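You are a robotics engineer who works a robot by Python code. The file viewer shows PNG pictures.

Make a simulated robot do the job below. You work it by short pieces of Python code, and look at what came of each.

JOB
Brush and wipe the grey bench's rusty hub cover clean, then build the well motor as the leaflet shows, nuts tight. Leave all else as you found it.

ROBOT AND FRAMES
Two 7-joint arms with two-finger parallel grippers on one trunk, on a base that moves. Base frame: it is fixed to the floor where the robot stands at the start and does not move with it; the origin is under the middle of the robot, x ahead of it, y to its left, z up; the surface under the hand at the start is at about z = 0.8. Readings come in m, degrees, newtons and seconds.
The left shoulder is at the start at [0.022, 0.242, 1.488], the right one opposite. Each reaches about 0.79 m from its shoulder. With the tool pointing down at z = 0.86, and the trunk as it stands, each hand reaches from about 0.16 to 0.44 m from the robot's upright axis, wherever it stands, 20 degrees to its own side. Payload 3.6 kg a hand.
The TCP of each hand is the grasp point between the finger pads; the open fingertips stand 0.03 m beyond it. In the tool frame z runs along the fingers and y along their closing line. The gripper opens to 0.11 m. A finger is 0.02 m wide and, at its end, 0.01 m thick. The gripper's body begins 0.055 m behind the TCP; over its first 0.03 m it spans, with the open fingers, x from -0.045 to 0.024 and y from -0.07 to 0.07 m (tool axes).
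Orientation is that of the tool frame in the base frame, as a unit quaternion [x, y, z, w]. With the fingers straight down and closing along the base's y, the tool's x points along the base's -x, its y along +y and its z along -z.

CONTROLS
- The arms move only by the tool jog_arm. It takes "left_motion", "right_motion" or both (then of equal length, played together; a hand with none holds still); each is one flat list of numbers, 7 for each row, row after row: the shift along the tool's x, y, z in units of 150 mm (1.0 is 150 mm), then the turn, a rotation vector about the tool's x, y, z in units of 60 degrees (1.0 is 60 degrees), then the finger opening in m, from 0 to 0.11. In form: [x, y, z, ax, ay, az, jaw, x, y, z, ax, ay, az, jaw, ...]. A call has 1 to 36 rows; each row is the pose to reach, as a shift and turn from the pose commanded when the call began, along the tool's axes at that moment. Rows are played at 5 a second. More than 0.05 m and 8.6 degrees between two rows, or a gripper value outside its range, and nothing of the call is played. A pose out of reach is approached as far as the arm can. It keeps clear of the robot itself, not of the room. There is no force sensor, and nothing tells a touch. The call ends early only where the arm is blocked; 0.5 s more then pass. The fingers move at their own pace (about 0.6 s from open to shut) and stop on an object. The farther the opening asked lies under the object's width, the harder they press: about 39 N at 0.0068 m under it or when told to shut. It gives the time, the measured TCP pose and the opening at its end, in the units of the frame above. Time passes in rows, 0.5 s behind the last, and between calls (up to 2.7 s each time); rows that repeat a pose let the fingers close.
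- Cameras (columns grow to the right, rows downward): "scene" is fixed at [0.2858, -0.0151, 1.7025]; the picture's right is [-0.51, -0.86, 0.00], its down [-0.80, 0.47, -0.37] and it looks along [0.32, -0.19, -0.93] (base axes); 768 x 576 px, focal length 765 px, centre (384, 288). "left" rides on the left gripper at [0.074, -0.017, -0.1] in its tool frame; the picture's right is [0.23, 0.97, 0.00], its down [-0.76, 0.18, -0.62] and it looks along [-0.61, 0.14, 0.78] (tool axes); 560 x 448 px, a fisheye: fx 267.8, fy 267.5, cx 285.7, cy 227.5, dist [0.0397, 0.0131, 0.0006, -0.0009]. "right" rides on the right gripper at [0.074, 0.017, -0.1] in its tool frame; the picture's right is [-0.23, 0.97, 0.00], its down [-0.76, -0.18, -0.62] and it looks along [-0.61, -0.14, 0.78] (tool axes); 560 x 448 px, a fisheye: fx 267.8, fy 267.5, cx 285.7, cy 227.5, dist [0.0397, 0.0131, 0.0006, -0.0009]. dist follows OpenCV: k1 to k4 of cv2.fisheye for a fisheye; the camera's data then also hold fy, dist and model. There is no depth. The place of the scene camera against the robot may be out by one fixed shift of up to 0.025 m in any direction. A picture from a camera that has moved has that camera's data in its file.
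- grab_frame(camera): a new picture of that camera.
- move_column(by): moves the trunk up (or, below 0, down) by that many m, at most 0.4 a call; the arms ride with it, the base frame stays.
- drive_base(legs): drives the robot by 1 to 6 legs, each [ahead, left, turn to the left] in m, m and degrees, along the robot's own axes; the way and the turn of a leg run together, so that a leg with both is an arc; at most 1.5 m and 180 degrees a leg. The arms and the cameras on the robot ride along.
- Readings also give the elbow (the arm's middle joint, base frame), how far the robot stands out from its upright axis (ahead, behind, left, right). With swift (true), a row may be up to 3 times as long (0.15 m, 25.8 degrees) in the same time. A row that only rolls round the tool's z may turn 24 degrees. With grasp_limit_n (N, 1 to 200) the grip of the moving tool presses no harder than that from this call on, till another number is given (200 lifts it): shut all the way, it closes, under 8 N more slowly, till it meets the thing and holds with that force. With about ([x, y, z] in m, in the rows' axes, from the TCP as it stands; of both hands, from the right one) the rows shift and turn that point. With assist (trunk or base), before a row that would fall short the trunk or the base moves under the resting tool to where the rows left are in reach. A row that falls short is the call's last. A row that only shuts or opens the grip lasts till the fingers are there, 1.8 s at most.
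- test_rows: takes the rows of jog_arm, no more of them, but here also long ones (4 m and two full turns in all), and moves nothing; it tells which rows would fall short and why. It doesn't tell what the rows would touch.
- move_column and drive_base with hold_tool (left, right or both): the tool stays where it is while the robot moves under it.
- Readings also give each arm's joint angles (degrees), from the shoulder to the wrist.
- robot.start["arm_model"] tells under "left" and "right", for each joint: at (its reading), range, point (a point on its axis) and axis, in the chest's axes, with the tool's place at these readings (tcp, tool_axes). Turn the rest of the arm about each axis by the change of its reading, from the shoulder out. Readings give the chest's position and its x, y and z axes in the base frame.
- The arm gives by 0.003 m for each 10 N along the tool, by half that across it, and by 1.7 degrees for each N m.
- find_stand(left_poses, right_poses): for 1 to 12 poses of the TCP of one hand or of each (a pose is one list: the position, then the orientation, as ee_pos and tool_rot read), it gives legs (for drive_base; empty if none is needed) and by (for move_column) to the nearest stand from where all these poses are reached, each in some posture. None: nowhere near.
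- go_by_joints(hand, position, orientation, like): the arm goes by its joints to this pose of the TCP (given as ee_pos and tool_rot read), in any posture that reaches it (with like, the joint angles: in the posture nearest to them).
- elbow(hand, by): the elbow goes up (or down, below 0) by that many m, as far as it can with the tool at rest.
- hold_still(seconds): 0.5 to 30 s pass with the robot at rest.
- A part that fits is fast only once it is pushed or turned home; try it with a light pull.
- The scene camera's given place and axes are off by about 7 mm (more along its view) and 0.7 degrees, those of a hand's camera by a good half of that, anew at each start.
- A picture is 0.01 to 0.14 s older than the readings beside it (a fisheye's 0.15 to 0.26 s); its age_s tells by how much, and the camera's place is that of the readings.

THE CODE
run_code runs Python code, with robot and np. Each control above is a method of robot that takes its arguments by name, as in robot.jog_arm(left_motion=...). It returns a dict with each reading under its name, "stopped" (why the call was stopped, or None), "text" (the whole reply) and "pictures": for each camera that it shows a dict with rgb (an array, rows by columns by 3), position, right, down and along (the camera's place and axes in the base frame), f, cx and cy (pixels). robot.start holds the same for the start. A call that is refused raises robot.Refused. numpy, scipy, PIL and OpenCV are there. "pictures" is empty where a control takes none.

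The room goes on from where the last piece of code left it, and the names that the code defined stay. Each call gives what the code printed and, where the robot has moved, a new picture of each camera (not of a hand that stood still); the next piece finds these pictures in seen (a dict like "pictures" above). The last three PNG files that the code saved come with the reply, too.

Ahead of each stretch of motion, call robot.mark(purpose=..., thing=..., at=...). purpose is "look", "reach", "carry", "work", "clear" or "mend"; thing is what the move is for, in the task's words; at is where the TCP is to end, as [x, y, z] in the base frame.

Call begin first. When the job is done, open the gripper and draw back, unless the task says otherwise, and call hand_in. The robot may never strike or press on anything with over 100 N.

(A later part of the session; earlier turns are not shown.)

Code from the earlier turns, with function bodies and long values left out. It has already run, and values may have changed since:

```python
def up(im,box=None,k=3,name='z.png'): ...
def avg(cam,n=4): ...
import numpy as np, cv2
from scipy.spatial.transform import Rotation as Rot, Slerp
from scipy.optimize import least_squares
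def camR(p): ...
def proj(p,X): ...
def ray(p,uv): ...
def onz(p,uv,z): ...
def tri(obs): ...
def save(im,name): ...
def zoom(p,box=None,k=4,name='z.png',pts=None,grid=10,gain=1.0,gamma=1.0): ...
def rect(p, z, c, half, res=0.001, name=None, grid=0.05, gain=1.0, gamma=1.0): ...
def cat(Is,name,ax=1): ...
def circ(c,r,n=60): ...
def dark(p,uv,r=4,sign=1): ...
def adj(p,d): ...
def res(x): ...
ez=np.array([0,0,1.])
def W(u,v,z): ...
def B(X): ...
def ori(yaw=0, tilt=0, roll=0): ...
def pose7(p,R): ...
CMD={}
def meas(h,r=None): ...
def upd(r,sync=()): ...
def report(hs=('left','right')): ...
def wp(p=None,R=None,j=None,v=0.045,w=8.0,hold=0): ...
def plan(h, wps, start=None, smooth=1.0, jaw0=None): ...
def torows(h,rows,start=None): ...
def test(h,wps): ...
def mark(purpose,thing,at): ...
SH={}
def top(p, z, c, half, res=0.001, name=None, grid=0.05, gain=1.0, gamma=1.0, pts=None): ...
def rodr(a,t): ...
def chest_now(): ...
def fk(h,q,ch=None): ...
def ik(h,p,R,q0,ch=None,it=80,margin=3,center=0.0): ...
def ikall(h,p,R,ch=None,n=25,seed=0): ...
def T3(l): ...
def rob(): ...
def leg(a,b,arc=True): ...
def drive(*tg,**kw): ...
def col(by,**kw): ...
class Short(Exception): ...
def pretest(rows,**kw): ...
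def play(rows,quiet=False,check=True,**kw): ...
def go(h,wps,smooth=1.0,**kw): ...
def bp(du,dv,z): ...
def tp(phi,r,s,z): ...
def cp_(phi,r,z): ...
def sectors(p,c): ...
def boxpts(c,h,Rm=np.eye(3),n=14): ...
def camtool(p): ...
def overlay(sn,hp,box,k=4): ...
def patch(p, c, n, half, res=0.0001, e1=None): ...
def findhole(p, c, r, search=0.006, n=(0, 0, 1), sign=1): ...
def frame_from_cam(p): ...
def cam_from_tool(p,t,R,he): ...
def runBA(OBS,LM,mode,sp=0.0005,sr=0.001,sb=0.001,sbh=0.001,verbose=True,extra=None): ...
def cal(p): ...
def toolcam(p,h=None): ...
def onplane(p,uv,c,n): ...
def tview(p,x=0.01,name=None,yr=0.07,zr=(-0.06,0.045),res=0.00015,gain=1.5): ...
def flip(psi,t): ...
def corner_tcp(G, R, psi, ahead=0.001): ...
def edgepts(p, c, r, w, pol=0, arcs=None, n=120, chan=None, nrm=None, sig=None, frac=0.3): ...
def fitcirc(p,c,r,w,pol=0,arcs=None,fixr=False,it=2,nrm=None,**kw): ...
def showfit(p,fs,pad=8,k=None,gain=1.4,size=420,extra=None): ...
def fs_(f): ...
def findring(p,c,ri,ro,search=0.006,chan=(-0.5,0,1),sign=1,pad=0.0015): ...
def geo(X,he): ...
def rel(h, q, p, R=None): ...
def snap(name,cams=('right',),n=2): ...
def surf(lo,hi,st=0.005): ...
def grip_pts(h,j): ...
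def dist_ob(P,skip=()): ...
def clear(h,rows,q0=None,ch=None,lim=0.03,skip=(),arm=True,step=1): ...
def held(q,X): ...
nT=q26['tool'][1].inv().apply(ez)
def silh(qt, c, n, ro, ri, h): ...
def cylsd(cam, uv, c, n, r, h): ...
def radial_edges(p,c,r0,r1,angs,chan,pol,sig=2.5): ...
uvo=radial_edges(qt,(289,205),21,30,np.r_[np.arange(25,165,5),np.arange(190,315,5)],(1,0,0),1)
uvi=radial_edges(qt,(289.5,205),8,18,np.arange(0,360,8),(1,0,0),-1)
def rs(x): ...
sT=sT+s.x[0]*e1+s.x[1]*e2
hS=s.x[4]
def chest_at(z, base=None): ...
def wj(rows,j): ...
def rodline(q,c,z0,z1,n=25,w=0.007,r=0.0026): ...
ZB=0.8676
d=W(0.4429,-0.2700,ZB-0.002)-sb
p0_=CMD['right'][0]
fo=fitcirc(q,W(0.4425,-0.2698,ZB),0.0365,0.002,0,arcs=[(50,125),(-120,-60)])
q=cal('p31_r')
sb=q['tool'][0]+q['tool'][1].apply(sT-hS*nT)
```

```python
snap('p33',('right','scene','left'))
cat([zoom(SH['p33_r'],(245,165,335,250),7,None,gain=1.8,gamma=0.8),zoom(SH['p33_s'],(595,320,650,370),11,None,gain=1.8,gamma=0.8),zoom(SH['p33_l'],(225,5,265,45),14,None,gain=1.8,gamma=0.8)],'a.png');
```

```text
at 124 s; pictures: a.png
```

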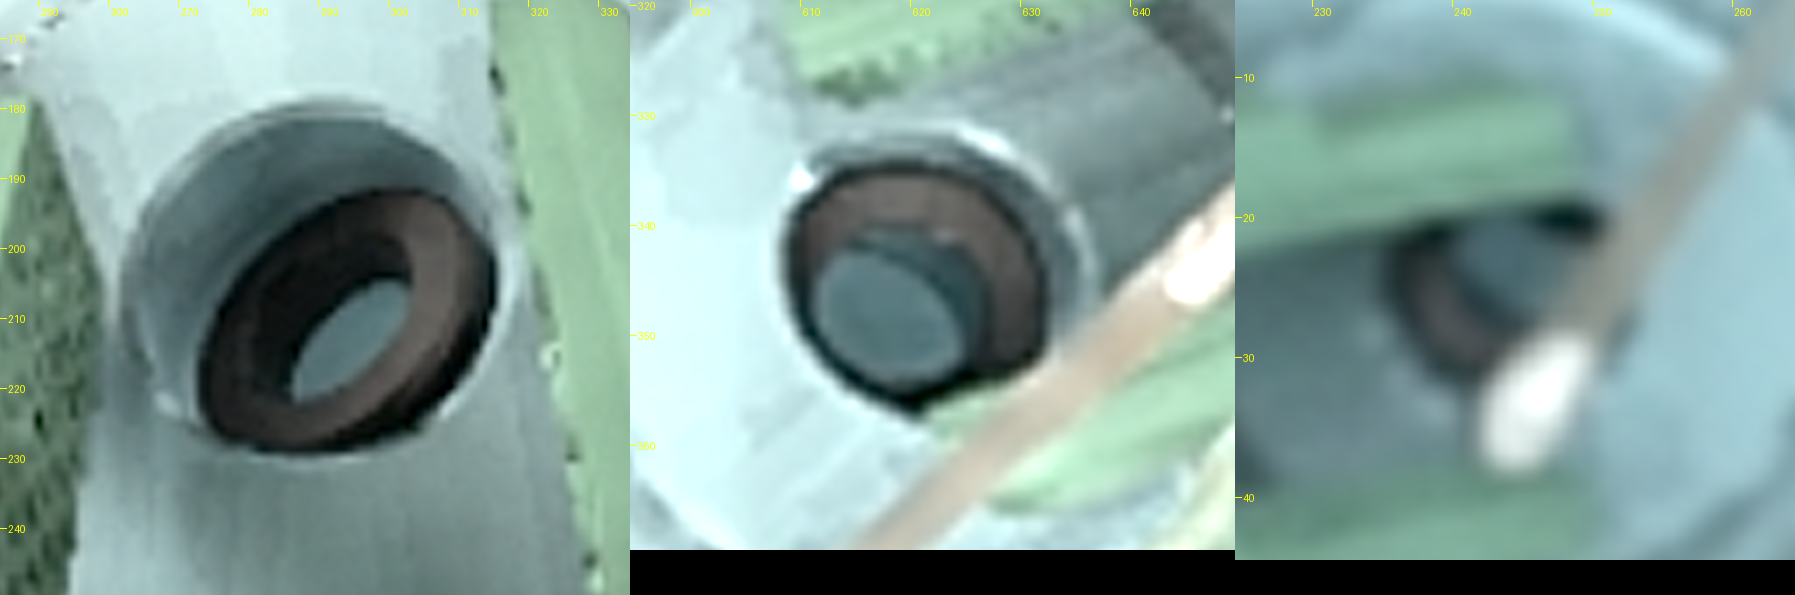

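```python
q=cal('p33_r'); fm=fitcirc(q,W(0.4435,-0.2696,ZB),0.0162,0.0015,1,fixr=False); print('mouth',fs_(fm))
uo=radial_edges(q,(294,210),10,27,np.r_[np.arange(150,340,6)],(0,1,0),1); ui=radial_edges(q,(294.5,213),3,13,np.arange(0,360,10),(0,1,0),-1)
def rs(x):
    c=W(x[0],x[1],x[2]); n=W(x[3],x[4],1); n/=np.linalg.norm(n)
    return np.r_[cylsd(q,uo,c,n,0.0151,0.0063).min(0),cylsd(q,ui,c,n,0.0087,0.0063).max(0),(B(c-0.003*n)[:2]-B(fm['c'])[:2])*0.3]
s=least_squares(rs,[0.4435,-0.2696,0.857,-0.3,0.4],loss='cauchy',f_scale=0.0003,x_scale=[.001,.001,.001,.05,.05]); print(s.x,np.median(np.abs(s.fun))*1000,'tilt',np.degrees(np.arctan(np.hypot(*s.x[3:]))))
q28=cal('p28_r'); f28=fitcirc(q28,W(0.441,-0.269,ZB),0.0157,0.002,1); c28=B(f28['c'])
q31=cal('p31_r'); qs=cal('p1_s')
Is=[zoom(q,(245,165,335,250),6,None,gain=1.8,gamma=0.8,pts=[uo,ui,fm['uv']])]
Is.append(zoom(q28,(260,120,310,170),10,None,gain=1.8,gamma=0.8,pts=[proj(q28,circ(W(c28[0],c28[1],z),0.0155,60)) for z in (0.8676,0.8526,0.8476,0.8426,0.8376)]))
Is.append(zoom(qs,(600,322,645,367),11,None,gain=1.8,gamma=0.8,pts=[proj(qs,circ(W(0.4423,-0.2702,z),0.0155,60)) for z in (0.8676,0.8526,0.8476,0.8426,0.8376)]))
cat(Is,'a.png');
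```

```text
mouth c [ 442.99 -269.03  867.6 ] r 16.39 n 88/102 rms 0.20
[ 0.4432 -0.2704  0.8598 -0.4589  0.4393] 0.19953043036396828 tilt 32.42803859881784
at 124 s; pictures: a.png
```

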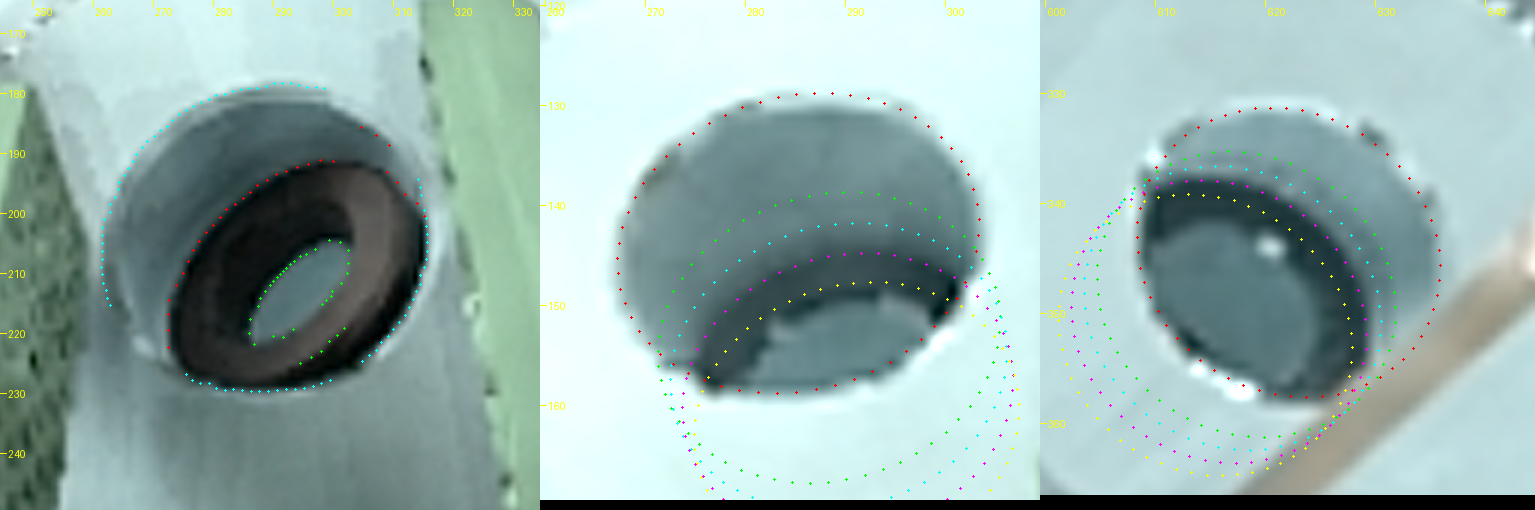

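```python
RU=flip(90,64); gU=corner_tcp(W(0.573,-0.4325,0.817),RU,90,0.002); preU=gU+W(0,-0.02,0.04)
p0_=CMD['right'][0]
a=[wp(p0_+W(-0.0005,-0.005,0.012),j=0.028,v=0.015),wp(p0_+W(-0.0005,-0.06,0.04),v=0.025),wp(p0_+W(0.0,-0.085,0.06),v=0.03)]
b=[wp(W(0.55,-0.43,0.95),RU,0.052),wp(preU,v=0.03,hold=2)]
rows=plan('right',a+b); clear('right',rows+plan('right',[wp(gU,v=0.02)],start=rows[-1][:2],jaw0=0.052),lim=0.03); print(pretest({'right':rows}))
```

```text
rows 16 ikerr 0.0002 q [  37.   26.  -60.   63.  -72.   47. -107.] elbow [ 0.38 -0.79  1.05] [(2.8, 'fing', 'rod1', 0), (4.7, 'fing', 'rod3', 0), (8.1, 'fore', 'shaft', 0), (11.3, 'fing', 'base', 0), (13.8, 'body', 'rod1', 0), (13.9, 'body', 'rod3', 0), (15.1, 'cam', 'rod1', 0), (17.0, 'fing', 'table', 15), (22.8, 'box', 'table', 15), (23.9, 'fing', 'rod0', 0), (24.5, 'fing', 'rod2', 0), (29.8, 'wrist', 'stator', 0), (29.9, 'box', 'base', 0)]
(True, 'every row is in reach')
at 124 s; pictures: scene
```

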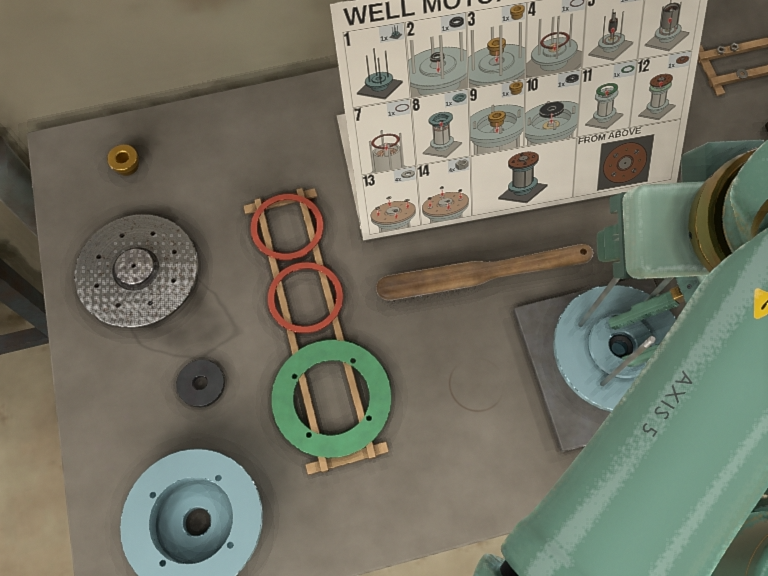

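```python
mark('reach','first bushing',gU)
play({'right':rows}); snap('p34',('right','scene'))
q=cal('p34_r'); f=fitcirc(q,W(0.573,-0.4325,0.823),0.019,0.003,0,arcs=[(10,170)],chan=(1,0,-1)); f2=fitcirc(q,W(0.573,-0.4325,0.823),0.008,0.002,1,chan=(1,1,0)); print(fs_(f),fs_(f2))
cat([showfit(q,[f,f2],size=600,pad=30),zoom(SH['p2_r'],(465,75,500,112),15,None,gain=1.5),zoom(SH['p0_r'],(15,210,55,250),15,None,gain=1.5)],'a.png');
```

```text
right B [ 0.5732 -0.4732  0.8774] err mm [ 0.2 -0.1 -1.7] deg [-0.   -0.16 -0.01] jaw 0.0517 J [36.9, 32.9, -59.1, 74.6, -75.0, 45.4, -97.5] elb [ 0.377 -0.832  1.065]
t 126.4 stopped None base [-0.0535, -0.5055, -2.6] chest [-0.0311, -0.507, 1.29] [-0.404, 0.359]
c [ 573.58 -428.04  823.  ] r 18.95 n 53/53 rms 0.14 c [ 573.33 -433.56  823.  ] r 8.35 n 46/63 rms 0.30
at 126 s; pictures: scene, right, a.png
```

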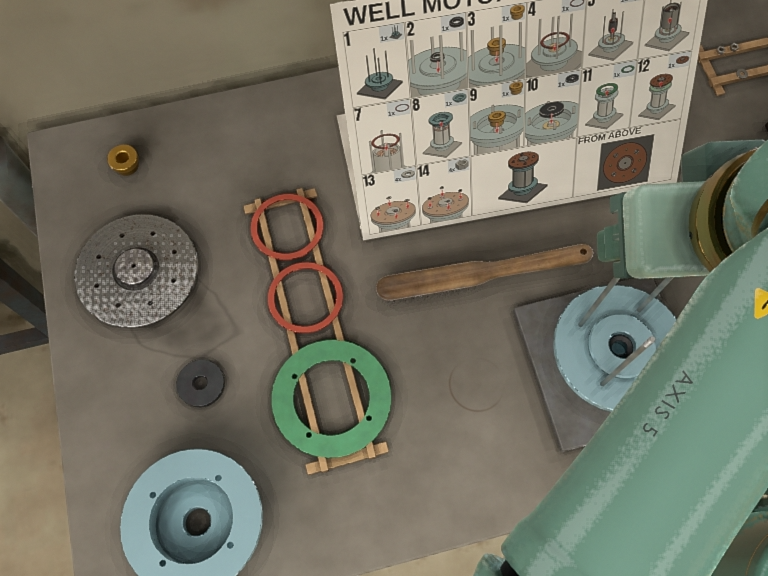

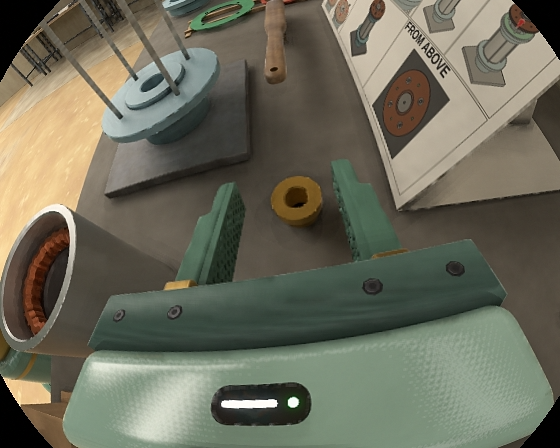

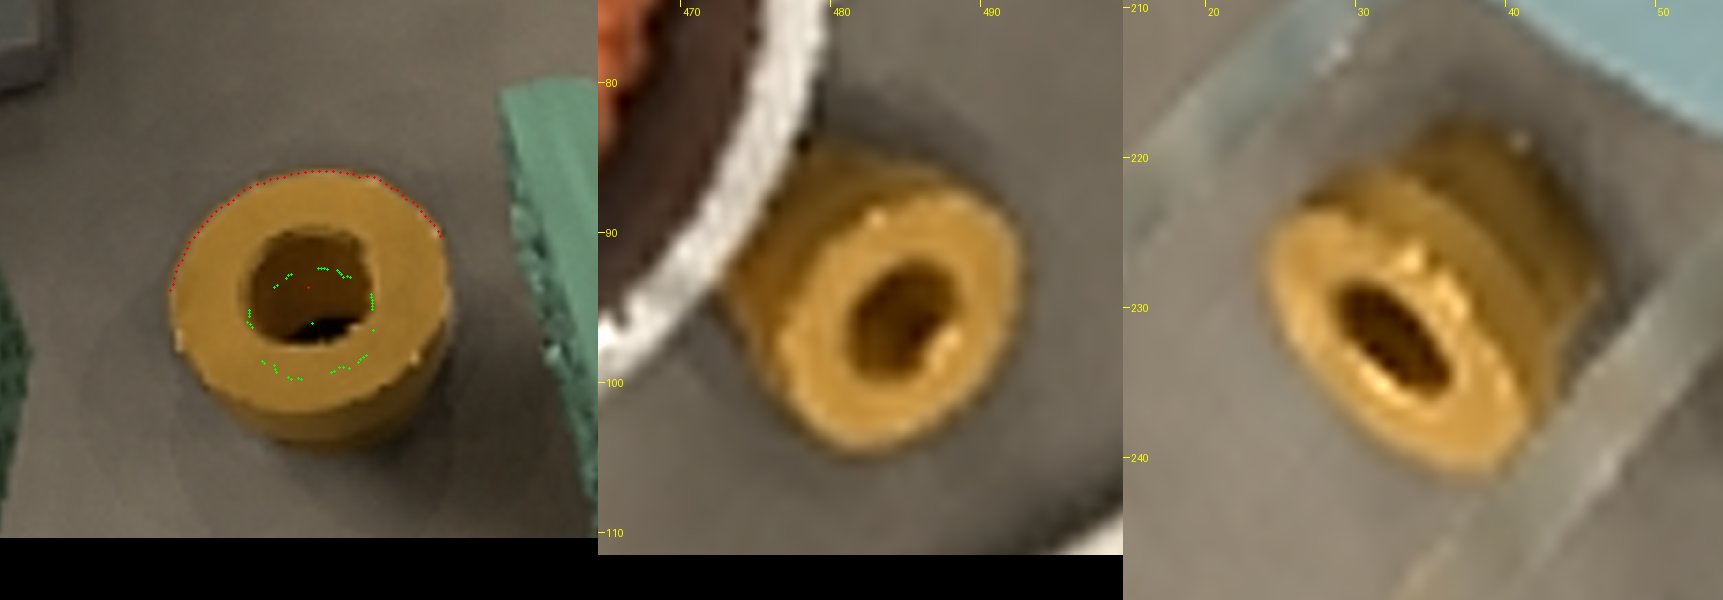

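```python
ob=[];Is=[]
for nm,c in (('p34_r',(0.5735,-0.430)),('p0_r',(0.572,-0.430)),('p2_r',(0.571,-0.432)),('p1_s',(0.572,-0.430))):
    q=cal(nm); uv,cc=findhole(q,W(*c,0.827),0.0083,0.008); print(nm,uv,cc); ob.append((q,uv))
print(T3(ob),T3(ob[:2]))
Xb=tri(ob)[0]; xb=B(Xb)
for nm,box in (('p34_r',(262,165,332,235)),('p0_r',(15,210,55,250))):
    q=cal(nm); c=onz(q,dict(zip(('p34_r','p0_r'),[o[1] for o in ob]))[nm],xb[2])
    Is.append(zoom(q,box,700/(box[2]-box[0]),None,gain=1.6,pts=[proj(q,circ(c,0.0188)),proj(q,circ(c-[0,0,0.009],0.0188)),proj(q,circ(c*[1,1,0]+[0,0,0.8005],0.0152))]))
cat(Is,'a.png');
```

```text
p34_r [295.5663 197.2083] 0.9331788420677185
p0_r [ 32.3385 231.8564] 0.941256046295166
p2_r [484.5505  95.7883] 0.9598325490951538
p1_s [692.0165 229.2281] 0.9481357336044312
(array([ 0.5723, -0.4269,  0.8232]), [[-1.8, -1.4], [0.3, 0.5], [-1.0, 0.4], [-0.6, 0.1]]) (array([ 0.5727, -0.4283,  0.8223]), [[-0.8, 0.6], [0.2, 0.4]])
at 126 s; pictures: a.png
```

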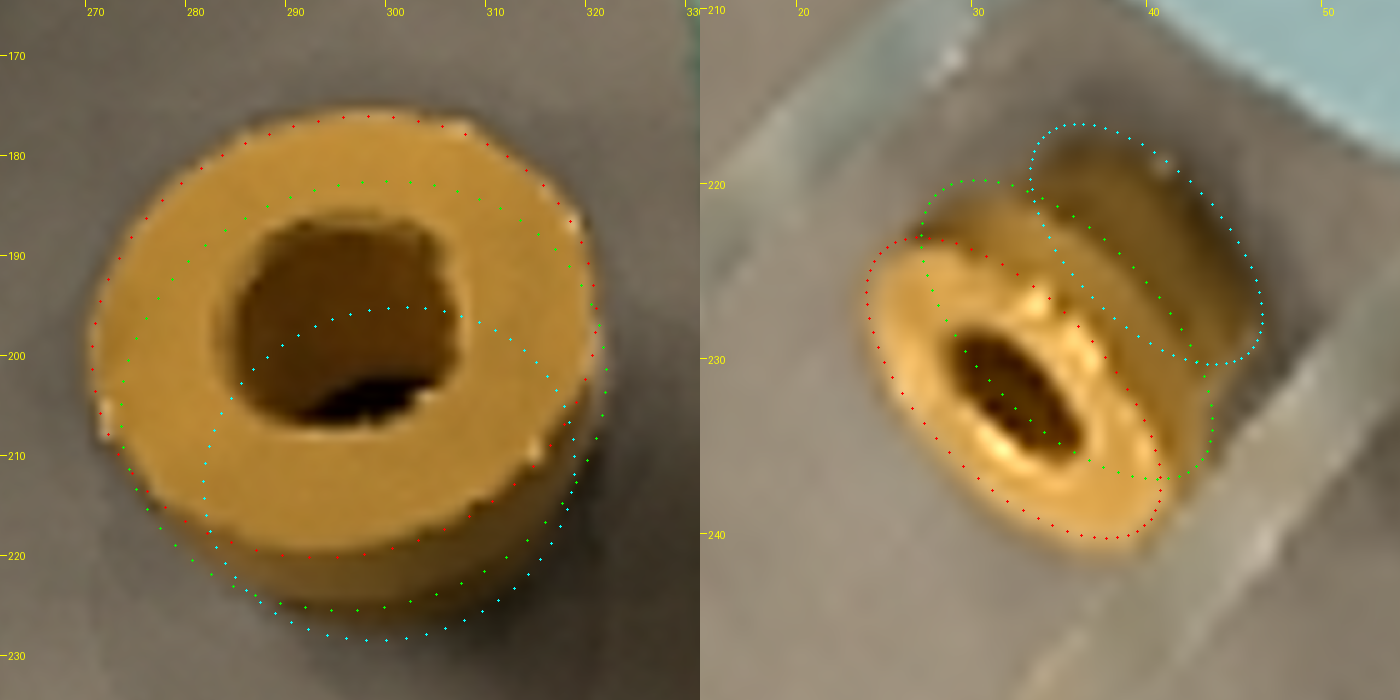

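```python
q=cal('p34_r'); f=fitcirc(q,W(0.5735,-0.428,0.8225),0.019,0.002,0,arcs=[(0,180)],chan=(1,0,-1)); print(fs_(f)); cb=B(f['c'])
gU=corner_tcp(W(cb[0],cb[1],0.8148),RU,90,0.002); gUc=rel('right',q,gU)
mark('reach','first bushing',gU)
go('right',[wp(gUc+W(0,-0.003,0.012),j=0.048,v=0.025),wp(gUc,v=0.012,hold=1),wp(j=0.0,hold=1)],grasp_limit_n=35)
snap('p35',('right',))
RU2=flip(135,64)
q35=cal('p35_r'); f=fitcirc(q35,W(cb[0],cb[1],0.8225),0.019,0.002,0,arcs=[(30,150)],chan=(1,-0.6,-0.4)); uv,cc=findhole(q35,W(cb[0],cb[1],0.8225),0.0083,0.005); print(fs_(f),B(onz(q35,uv,0.8225)))
uT=held(q35,onz(q35,uv,0.8225)); nU=q35['tool'][1].inv().apply(ez); print(uT,nU)
pU=W(0.443,-0.2693,ZB+0.0077)-RU2.apply(uT); print(B(pU))
pth=[wp(gUc+[0,0,0.05],v=0.03),wp(W(0.53,-0.38,1.04),flip(120,64)),wp(pU+W(0.01,-0.01,0.20),RU2),wp(pU+[0,0,0.19],v=0.02,hold=2)]
rows=plan('right',pth); allr=rows+plan('right',[wp(pU,v=0.03)],start=rows[-1][:2]); clear('right',wj(allr,0.038),lim=0.03); print(pretest({'right':allr}))
bb=np.array([B(p+R.apply(uT-0.0225*nU)) for p,R,j in rows]); print(bb)
```

```text
c [ 573.45 -427.7   822.5 ] r 19.01 n 61/61 rms 0.15
right B [ 0.574  -0.4472  0.8356] err mm [-0.2  1.3 -2.2] deg [0.2  0.01 0.07] jaw 0.0355 J [36.5, 24.1, -58.3, 61.3, -73.2, 47.6, -107.3] elb [ 0.377 -0.79   1.043]
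t 128.5 stopped None base [-0.0535, -0.5055, -2.6] chest [-0.0312, -0.5069, 1.29] [-0.404, 0.359]
c [ 580.07 -431.35  822.5 ] r 27.75 n 13/14 rms 0.17 [ 0.5742 -0.4254  0.8225]
[-0.0012  0.0002  0.0259] [ 0.899  -0.0018 -0.438 ]
[ 0.4589 -0.2855  0.8878]
rows 19 ikerr 0.0001 q [  57.  -10.  -79.   24.  -78.   87. -137.] elbow [ 0.4  -0.59  1.11] [(-0.4, 'fing', 'base', 18), (8.0, 'body', 'rod1', 14), (13.2, 'box', 'base', 18), (15.0, 'fing', 'rod1', 13), (16.6, 'cam', 'rod1', 17), (17.9, 'fing', 'rod0', 12), (19.9, 'fing', 'rod3', 12), (24.5, 'body', 'base', 18), (28.1, 'box', 'rod1', 13)]
(True, 'every row is in reach')
[[ 0.5744 -0.4258  0.8177]
 [ 0.5735 -0.4247  0.848 ]
 [ 0.5626 -0.4114  0.885 ]
 [ 0.5482 -0.3943  0.9243]
 [ 0.5338 -0.3775  0.9636]
 [ 0.5183 -0.3593  1.0005]
 [ 0.4946 -0.3303  1.0226]
 [ 0.469  -0.2989  1.0412]
 [ 0.449  -0.2753  1.0481]
 [ 0.443  -0.2693  1.0428]
 [ 0.443  -0.2693  1.0428]]
at 129 s; pictures: scene, right
```

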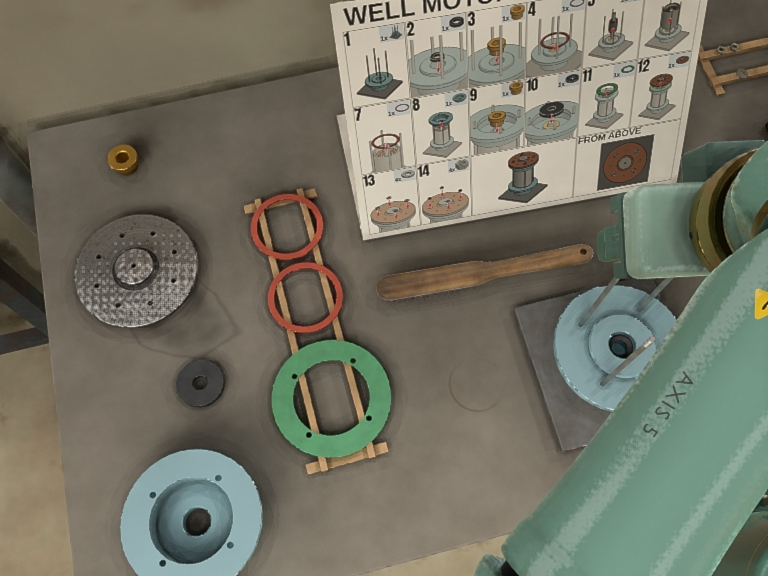

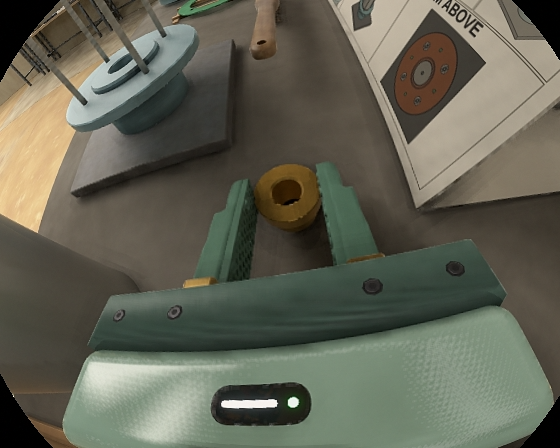

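```python
pth=[wp(gUc+[0,0,0.05],v=0.03),wp(W(0.545,-0.385,1.085),flip(120,64)),wp(pU+W(0.015,-0.015,0.205),RU2),wp(pU+[0,0,0.195],v=0.02,hold=2)]
rows=plan('right',pth); bb=np.array([B(p+R.apply(uT-0.0225*nU)) for p,R,j in rows]); print(bb[4:]); clear('right',wj(rows,0.038),lim=0.03)
mark('carry','first bushing',pU)
play({'right':rows}); snap('p36',('right','left'))
cat([zoom(SH[n],(240,150,340,250),6,None,gain=1.5) for n in ('p35_r','p36_r')],'a.png');
```

```text
[[ 0.5497 -0.3885  0.972 ]
 [ 0.5411 -0.3758  1.0142]
 [ 0.5275 -0.3587  1.0476]
 [ 0.4984 -0.3274  1.0537]
 [ 0.4683 -0.2952  1.0565]
 [ 0.4494 -0.2756  1.052 ]
 [ 0.443  -0.2693  1.0478]
 [ 0.443  -0.2693  1.0478]]
rows 12 ikerr 0.0001 q [ 69.   8. -74.  71. -80.  79. -97.] elbow [ 0.47 -0.67  1.16] []
right B [ 0.4577 -0.284   1.0803] err mm [-1.2  1.5 -2.5] deg [-0.22 -0.22 -0.28] jaw 0.0355 J [69.1, 7.9, -74.0, 71.7, -80.0, 78.4, -96.0] elb [ 0.467 -0.675  1.165]
t 131.4 stopped None base [-0.0535, -0.5055, -2.6] chest [-0.0308, -0.5068, 1.2899] [-0.404, 0.359]
at 131 s; pictures: scene, right, a.png
```

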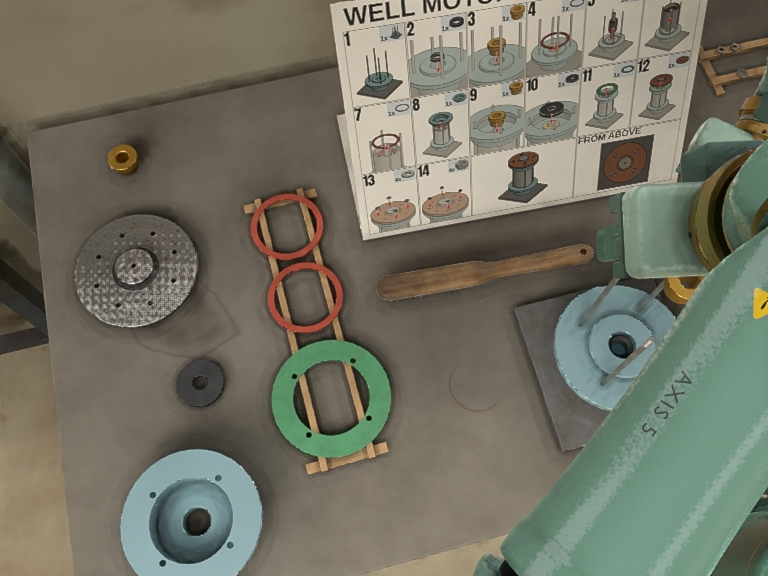

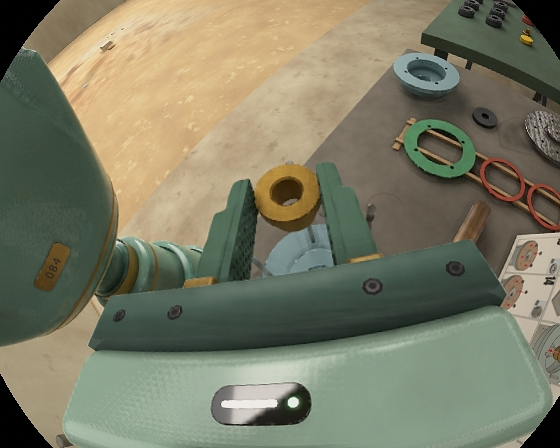

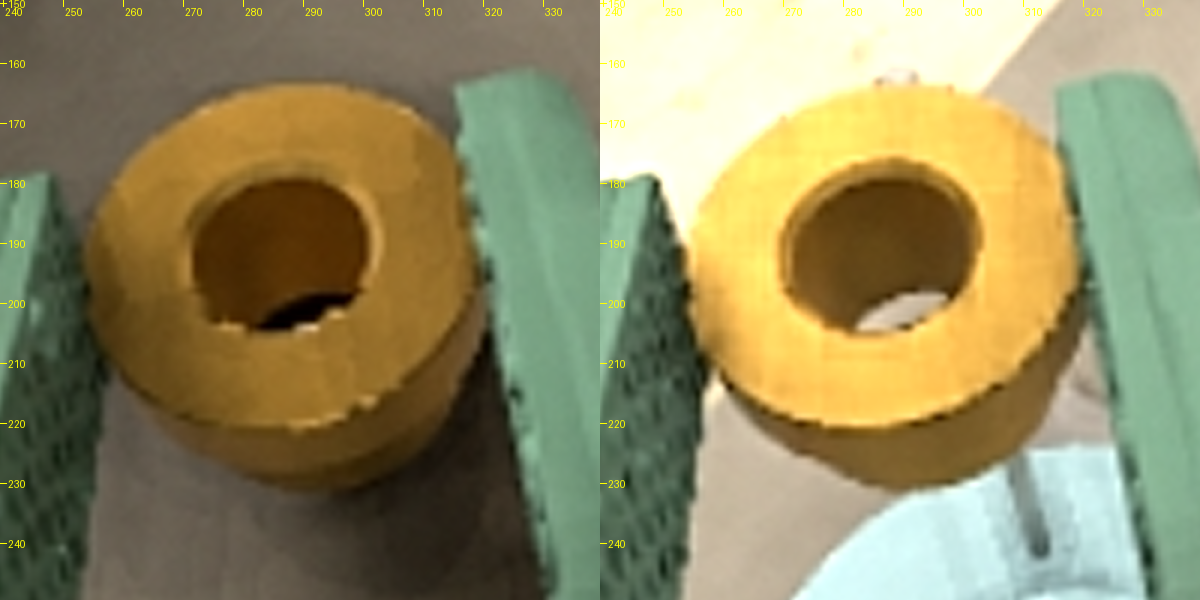

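```python
qt=toolcam('p36_r')
def basis(n):
    a=np.array([0,1.,0]); a=a-n*(a@n); a/=np.linalg.norm(a); return a,np.cross(n,a)
def cres(cam,uv,c,n,r):
    d=ray(cam,uv); X=cam['position']+d*(((c-cam['position'])@n)/(d@n))[:,None]; return np.linalg.norm(X-c,axis=1)-r
q35t=toolcam('p35_r')
u_top=np.r_[radial_edges(q35t,(286,192),25,36,np.arange(185,335,5),(1,0,-1),-1),radial_edges(qt,(286,192),25,32,np.arange(30,135,5),(1,1,0),-1)]
u_in=radial_edges(qt,(286,190.5),12,19,np.arange(20,140,8),(1,1,0),1)
u_bot=radial_edges(qt,(291,206),4,10,np.arange(215,300,8),(0,0,1),-1)
u_body=radial_edges(q35t,(290,205),22,30,np.arange(62,112,5),(1,-0.5,-0.5),-1)
a1,a2=basis(nU)
def rs(x):
    c=uT+x[0]*a1+x[1]*a2+x[2]*nU; n=nU+x[3]*a1+x[4]*a2; n/=np.linalg.norm(n)
    return np.r_[cres(qt,u_top,c,n,x[5]),cres(qt,u_in,c,n,x[6]),cres(qt,u_bot,c-x[7]*n,n,0.0083),cres(qt,u_body,c-x[7]*n,n,0.015),(x[5]-0.0188)*2,(x[7]-0.022)*0.3]
s=least_squares(rs,[0,0,0,0,0,0.0188,0.009,0.022],loss='cauchy',f_scale=0.0002,x_scale=[.001]*3+[.02]*2+[.001]*3); print(s.x*1000,np.median(np.abs(s.fun))*1000)
zoom(qt,(240,150,340,250),8,'a.png',pts=[u_top,u_in,u_bot,u_body],gain=1.2)
q=cal('p36_r')
for a,b in ((1,1),(1,-1),(-1,1),(-1,-1)): X_=W(*(np.array([0.4425,-0.2695])+0.036*np.array([a,b])),1.031); print(a,b,proj(q,X_),held(q,X_))
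```

```text
[ 0.2358  0.0364  1.3593  9.6562 11.892  18.7686  9.7833 22.461 ] 0.09668117499156414
1 1 [370.5025 207.2335] [-0.0345  0.0508  0.0413]
1 -1 [307.0754 295.7441] [-0.0572  0.0002 -0.0045]
-1 1 [287.8701 162.8651] [-0.012  -0.0003  0.0868]
-1 -1 [226.3326 234.8264] [-0.0348 -0.051   0.041 ]
at 131 s; pictures: a.png
```

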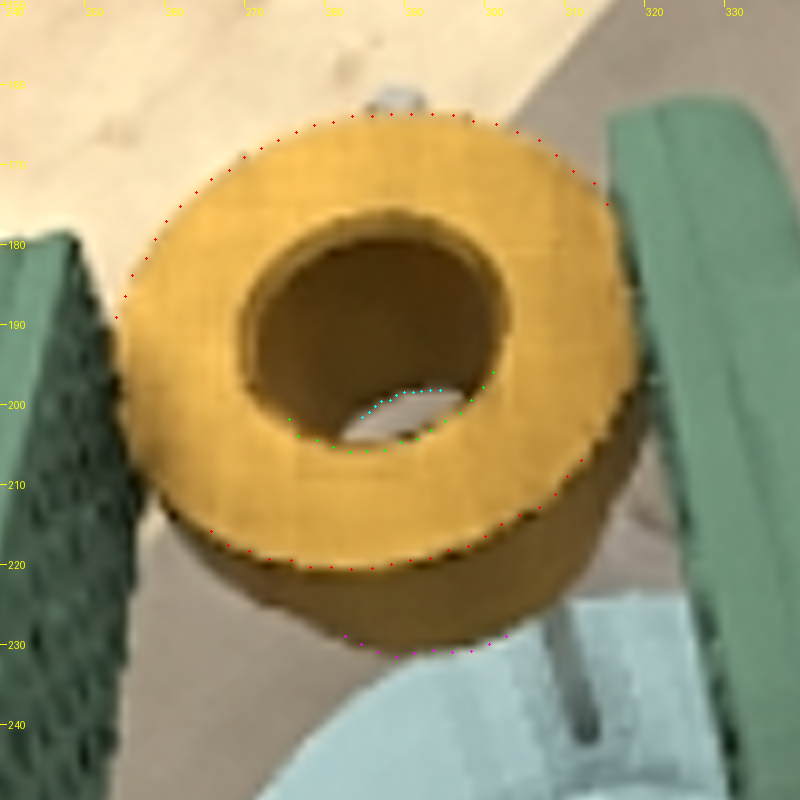

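```python
uT=uT+s.x[0]*a1+s.x[1]*a2+0.7*s.x[2]*nU; LU=0.0225; uB=uT-LU*nU
q=cal('p36_r'); Rq=q['tool'][1]; dR_=Rot.align_vectors([ez],[Rq.apply(nU)])[0]; print(np.degrees(dR_.as_rotvec()))
RU3=dR_*CMD['right'][1]; tgt=W(0.4428,-0.2695,ZB+0.009)-(dR_*Rq).apply(uB); pc=rel('right',q,tgt)
rows=plan('right',[wp(pc+[0,0,0.12],RU3,v=0.03),wp(pc+[0,0,0.02],v=0.035),wp(pc,v=0.015,hold=2)]); clear('right',wj(rows,0.038),lim=0.02)
play({'right':rows}); snap('p37',('right','scene'))
q=cal('p37_r'); ub=q['tool'][0]+q['tool'][1].apply(uB); print('bottom',B(ub))
fo=fitcirc(q,W(0.4428,-0.2695,ZB),0.0365,0.002,0,arcs=[(100,170),(-90,0)]); fm=fitcirc(q,W(0.4428,-0.2695,ZB),0.0164,0.002,1,arcs=[(-90,10)],fixr=True); print(fs_(fo),fs_(fm))
ff=fitcirc(q,W(0.4428,-0.2695,0.863),0.075,0.003,0,arcs=[(30,240)],chan=(-1,0,1)); print(fs_(ff))
showfit(q,[fo,fm,ff],size=1200,pad=15).save('a.png')
```

```text
[0.2807 0.2216 0.    ]
rows 8 ikerr 0.0000 q [  58.   -4.  -79.   38.  -79.   83. -127.] elbow [ 0.42 -0.62  1.11] [(9.6, 'body', 'rod1', 3), (15.3, 'fing', 'rod1', 2), (18.2, 'fing', 'rod0', 1), (18.6, 'cam', 'rod1', 6), (19.6, 'fing', 'rod3', 2)]
right B [ 0.4593 -0.2856  0.9116] err mm [-0.4  1.2 -1.5] deg [-0.12 -0.23 -0.13] jaw 0.0355 J [57.5, -3.6, -78.8, 38.8, -78.7, 82.5, -126.9] elb [ 0.419 -0.618  1.109]
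t 133.3 stopped None base [-0.0535, -0.5055, -2.6] chest [-0.0309, -0.5067, 1.29] [-0.404, 0.359]
bottom [ 0.4439 -0.2693  0.8771]
c [ 444.87 -269.67  867.6 ] r 36.36 n 23/30 rms 0.24 c [ 443.49 -268.96  867.6 ] r 16.40 n 17/22 rms 0.21
c [ 442.7  -267.95  863.  ] r 74.67 n 57/60 rms 0.20
at 133 s; pictures: scene, right, a.png
```

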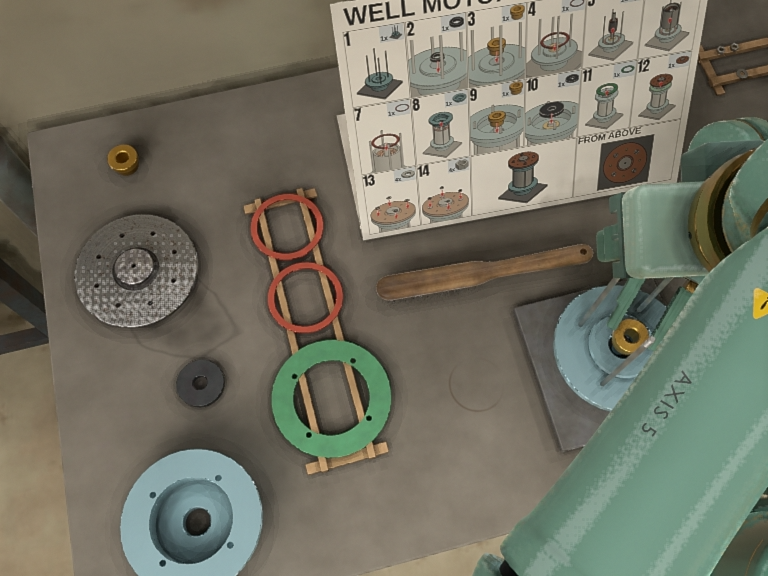

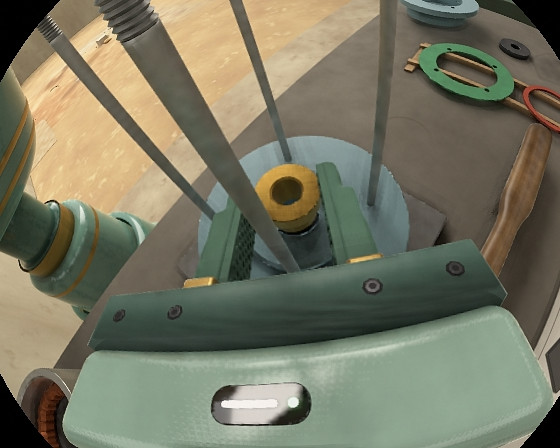

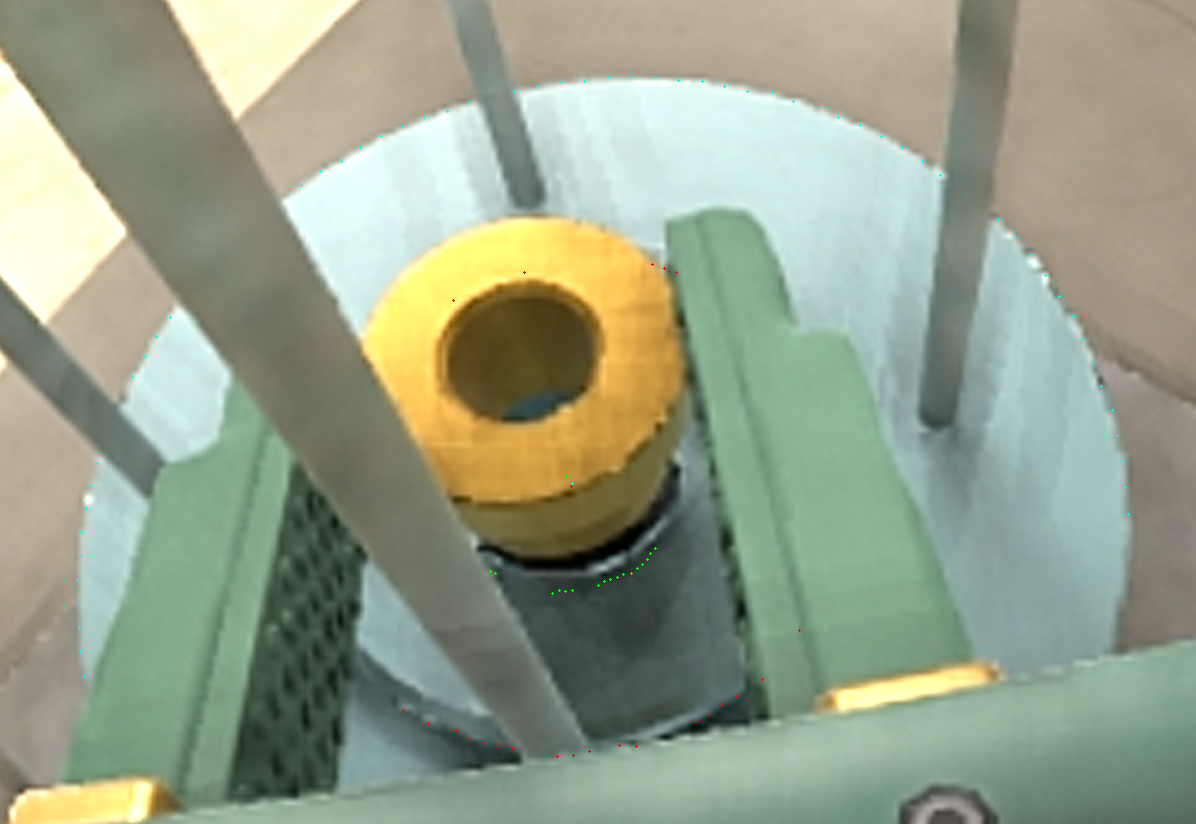

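```python
def dev(q): return B(q['tool'][0]-q['cmd'][0])*1000
print(dev(q))
mark('work','press the first bushing in',pU)
p0_=CMD['right'][0]; go('right',[wp(p0_+W(-0.0005,0.0004,-0.007),v=0.007),wp(p0_+W(-0.0005,0.0004,-0.0155),v=0.004,hold=2)])
snap('p38',('right',)); q=cal('p38_r'); print(dev(q),B(q['tool'][0]+q['tool'][1].apply(uB)))
zoom(q,(240,150,340,260),7,'a.png',pts=[u_top,u_in,u_bot,u_body],gain=1.4);
```

```text
[-0.0493  0.9148 -1.9563]
right B [ 0.4594 -0.2863  0.8961] err mm [ 0.2  0.1 -1.5] deg [-0.02 -0.19 -0.23] jaw 0.0355 J [56.9, -6.7, -79.1, 31.6, -78.3, 84.6, -132.1] elb [ 0.412 -0.604  1.106]
t 134.6 stopped None base [-0.0535, -0.5055, -2.6] chest [-0.0309, -0.5065, 1.2899] [-0.404, 0.359]
[-0.3371 -0.976  -1.5966] [ 0.4431 -0.2708  0.862 ]
at 135 s; pictures: scene, right, a.png
```

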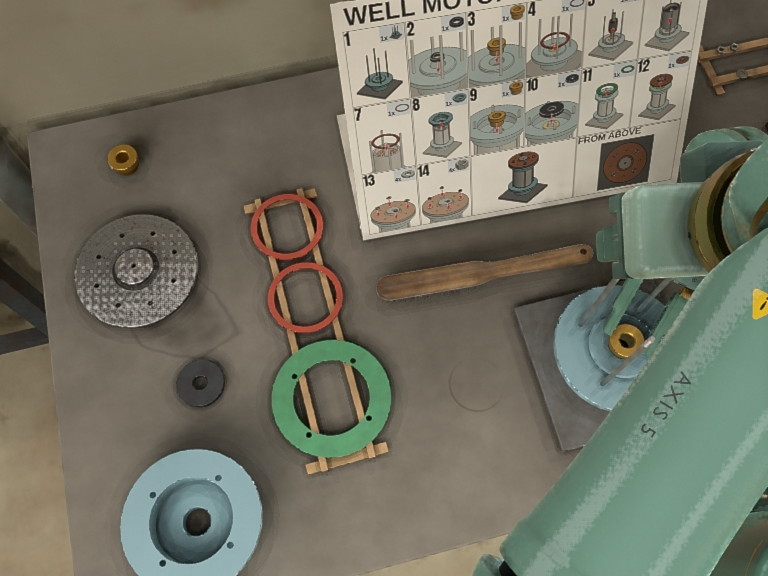

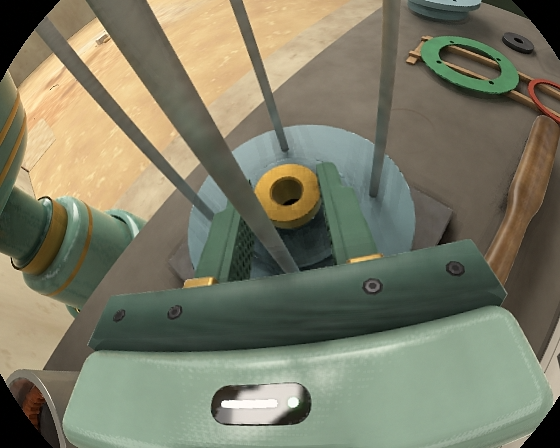

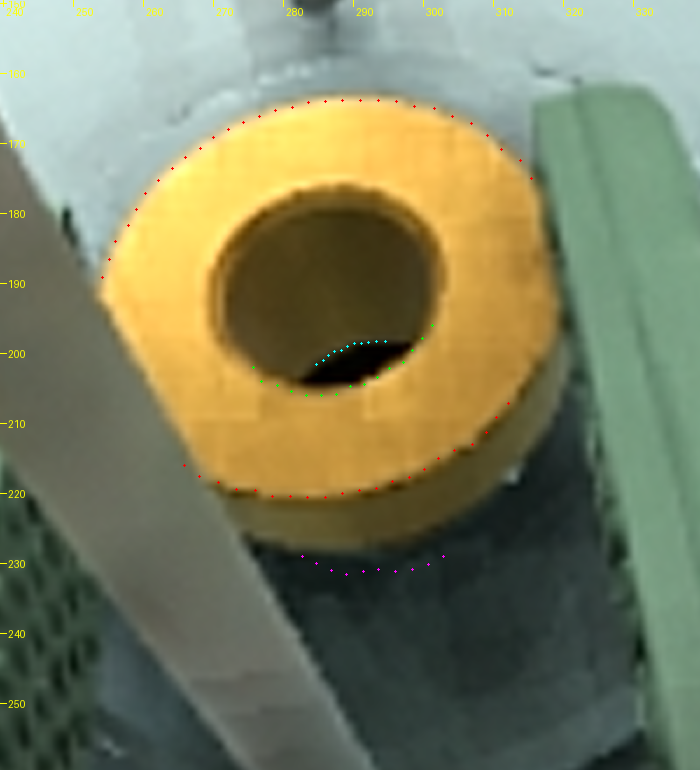

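```python
p0_=CMD['right'][0]; go('right',[wp(p0_+[0,0,-0.0115],v=0.004,hold=2)])
snap('p39',('right','scene')); q=cal('p39_r'); print(dev(q),B(q['tool'][0]+q['tool'][1].apply(uB)),B(q['tool'][0]+q['tool'][1].apply(uT)))
cat([zoom(q,(240,150,340,260),6,None,pts=[u_top,u_in,u_bot,u_body],gain=1.4),zoom(SH['p39_s'],(595,315,655,375),11,None,gain=1.6,gamma=0.7)],'a.png');
```

```text
right B [ 0.4594 -0.2855  0.8896] err mm [0.2 0.8 3.5] deg [ 0.57  0.55 -0.01] jaw 0.0355 J [57.0, -10.5, -79.3, 22.9, -77.7, 88.4, -138.2] elb [ 0.403 -0.586  1.113]
t 135.9 stopped None base [-0.0536, -0.5056, -2.6] chest [-0.0321, -0.5075, 1.2891] [-0.404, 0.359]
[ 0.5557 -0.0232  3.6122] [ 0.4436 -0.2694  0.8561] [ 0.4438 -0.2698  0.8786]
at 136 s; pictures: scene, right, a.png
```

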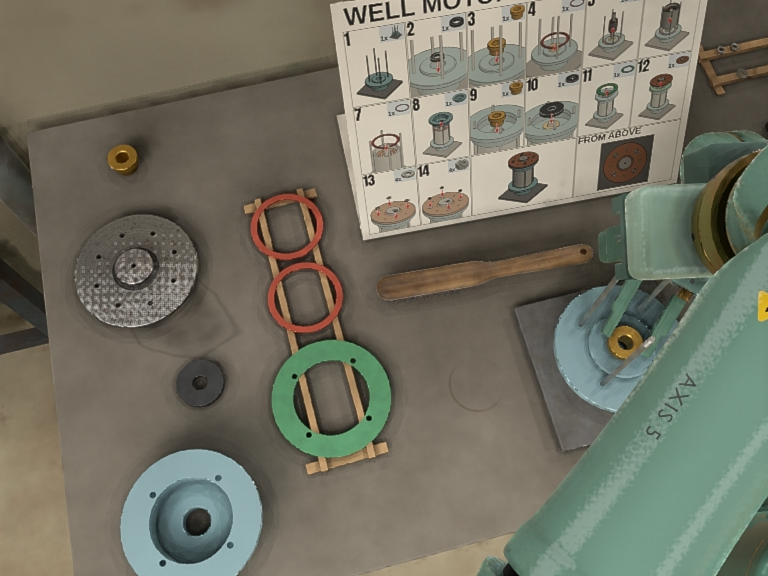

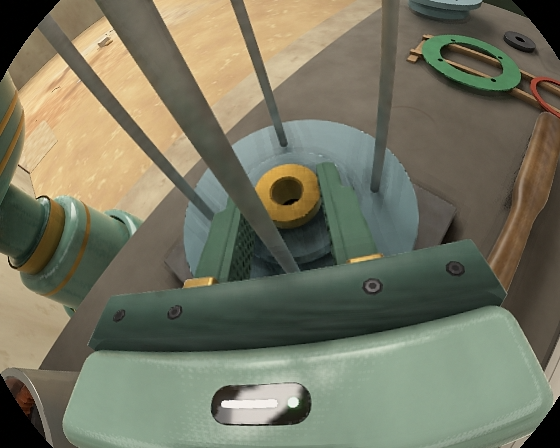

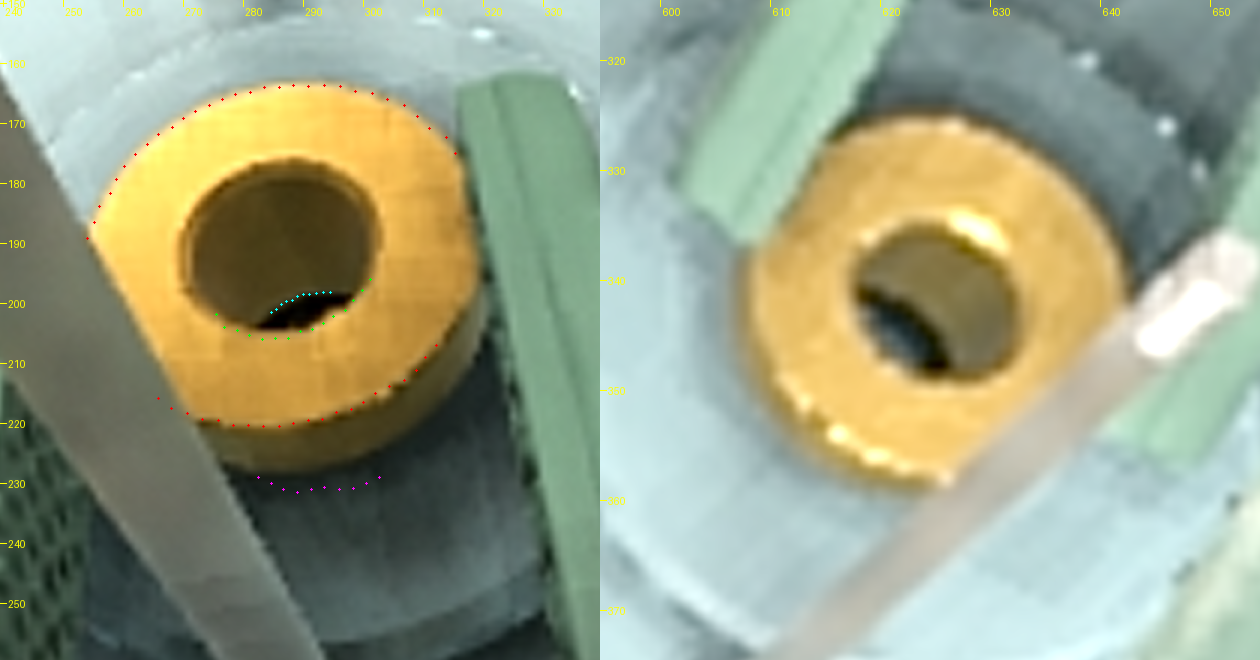

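```python
mark('clear','first bushing',CMD['right'][0])
go('right',[wp(CMD['right'][0]+[0,0,0.0055],v=0.004,hold=1),wp(j=0.044,hold=3)])
snap('p40',('right','scene')); q=cal('p40_r'); print(dev(q),B(q['tool'][0]+q['tool'][1].apply(uT)))
ob=[]
for nm in ('p40_r','p40_s'):
    qq=cal(nm); f=fitcirc(qq,W(0.4435,-0.2693,0.8755),0.0188,0.002,0,chan=(1,0,-1),arcs=[(60,210)] if nm[-1]=='r' else [(-130,20)],fixr=True); print(fs_(f)); ob.append((qq,f['cuv']))
print(T3(ob))
cat([zoom(q,(240,150,340,260),6,None,pts=[u_top,u_in,u_bot,u_body],gain=1.4),zoom(SH['p40_s'],(595,315,655,375),11,None,gain=1.6,gamma=0.7)],'a.png');
```

```text
right B [ 0.4589 -0.2859  0.8894] err mm [-0.3  0.4 -2.2] deg [-0.03 -0.09 -0.06] jaw 0.0434 J [56.9, -8.8, -79.3, 26.7, -78.1, 86.5, -135.5] elb [ 0.408 -0.595  1.109]
t 137.3 stopped None base [-0.0535, -0.5055, -2.6] chest [-0.0297, -0.5066, 1.289] [-0.404, 0.359]
[ 0.3601 -0.2829 -1.996 ] [ 0.4437 -0.2702  0.8782]
c [ 442.26 -269.75  875.5 ] r 18.80 n 51/51 rms 0.13
c [ 443.23 -271.41  875.5 ] r 18.80 n 45/45 rms 0.18
(array([ 0.443 , -0.2706,  0.8772]), [[-0.4, 0.1], [-0.2, -0.1]])
at 137 s; pictures: scene, right, a.png
```

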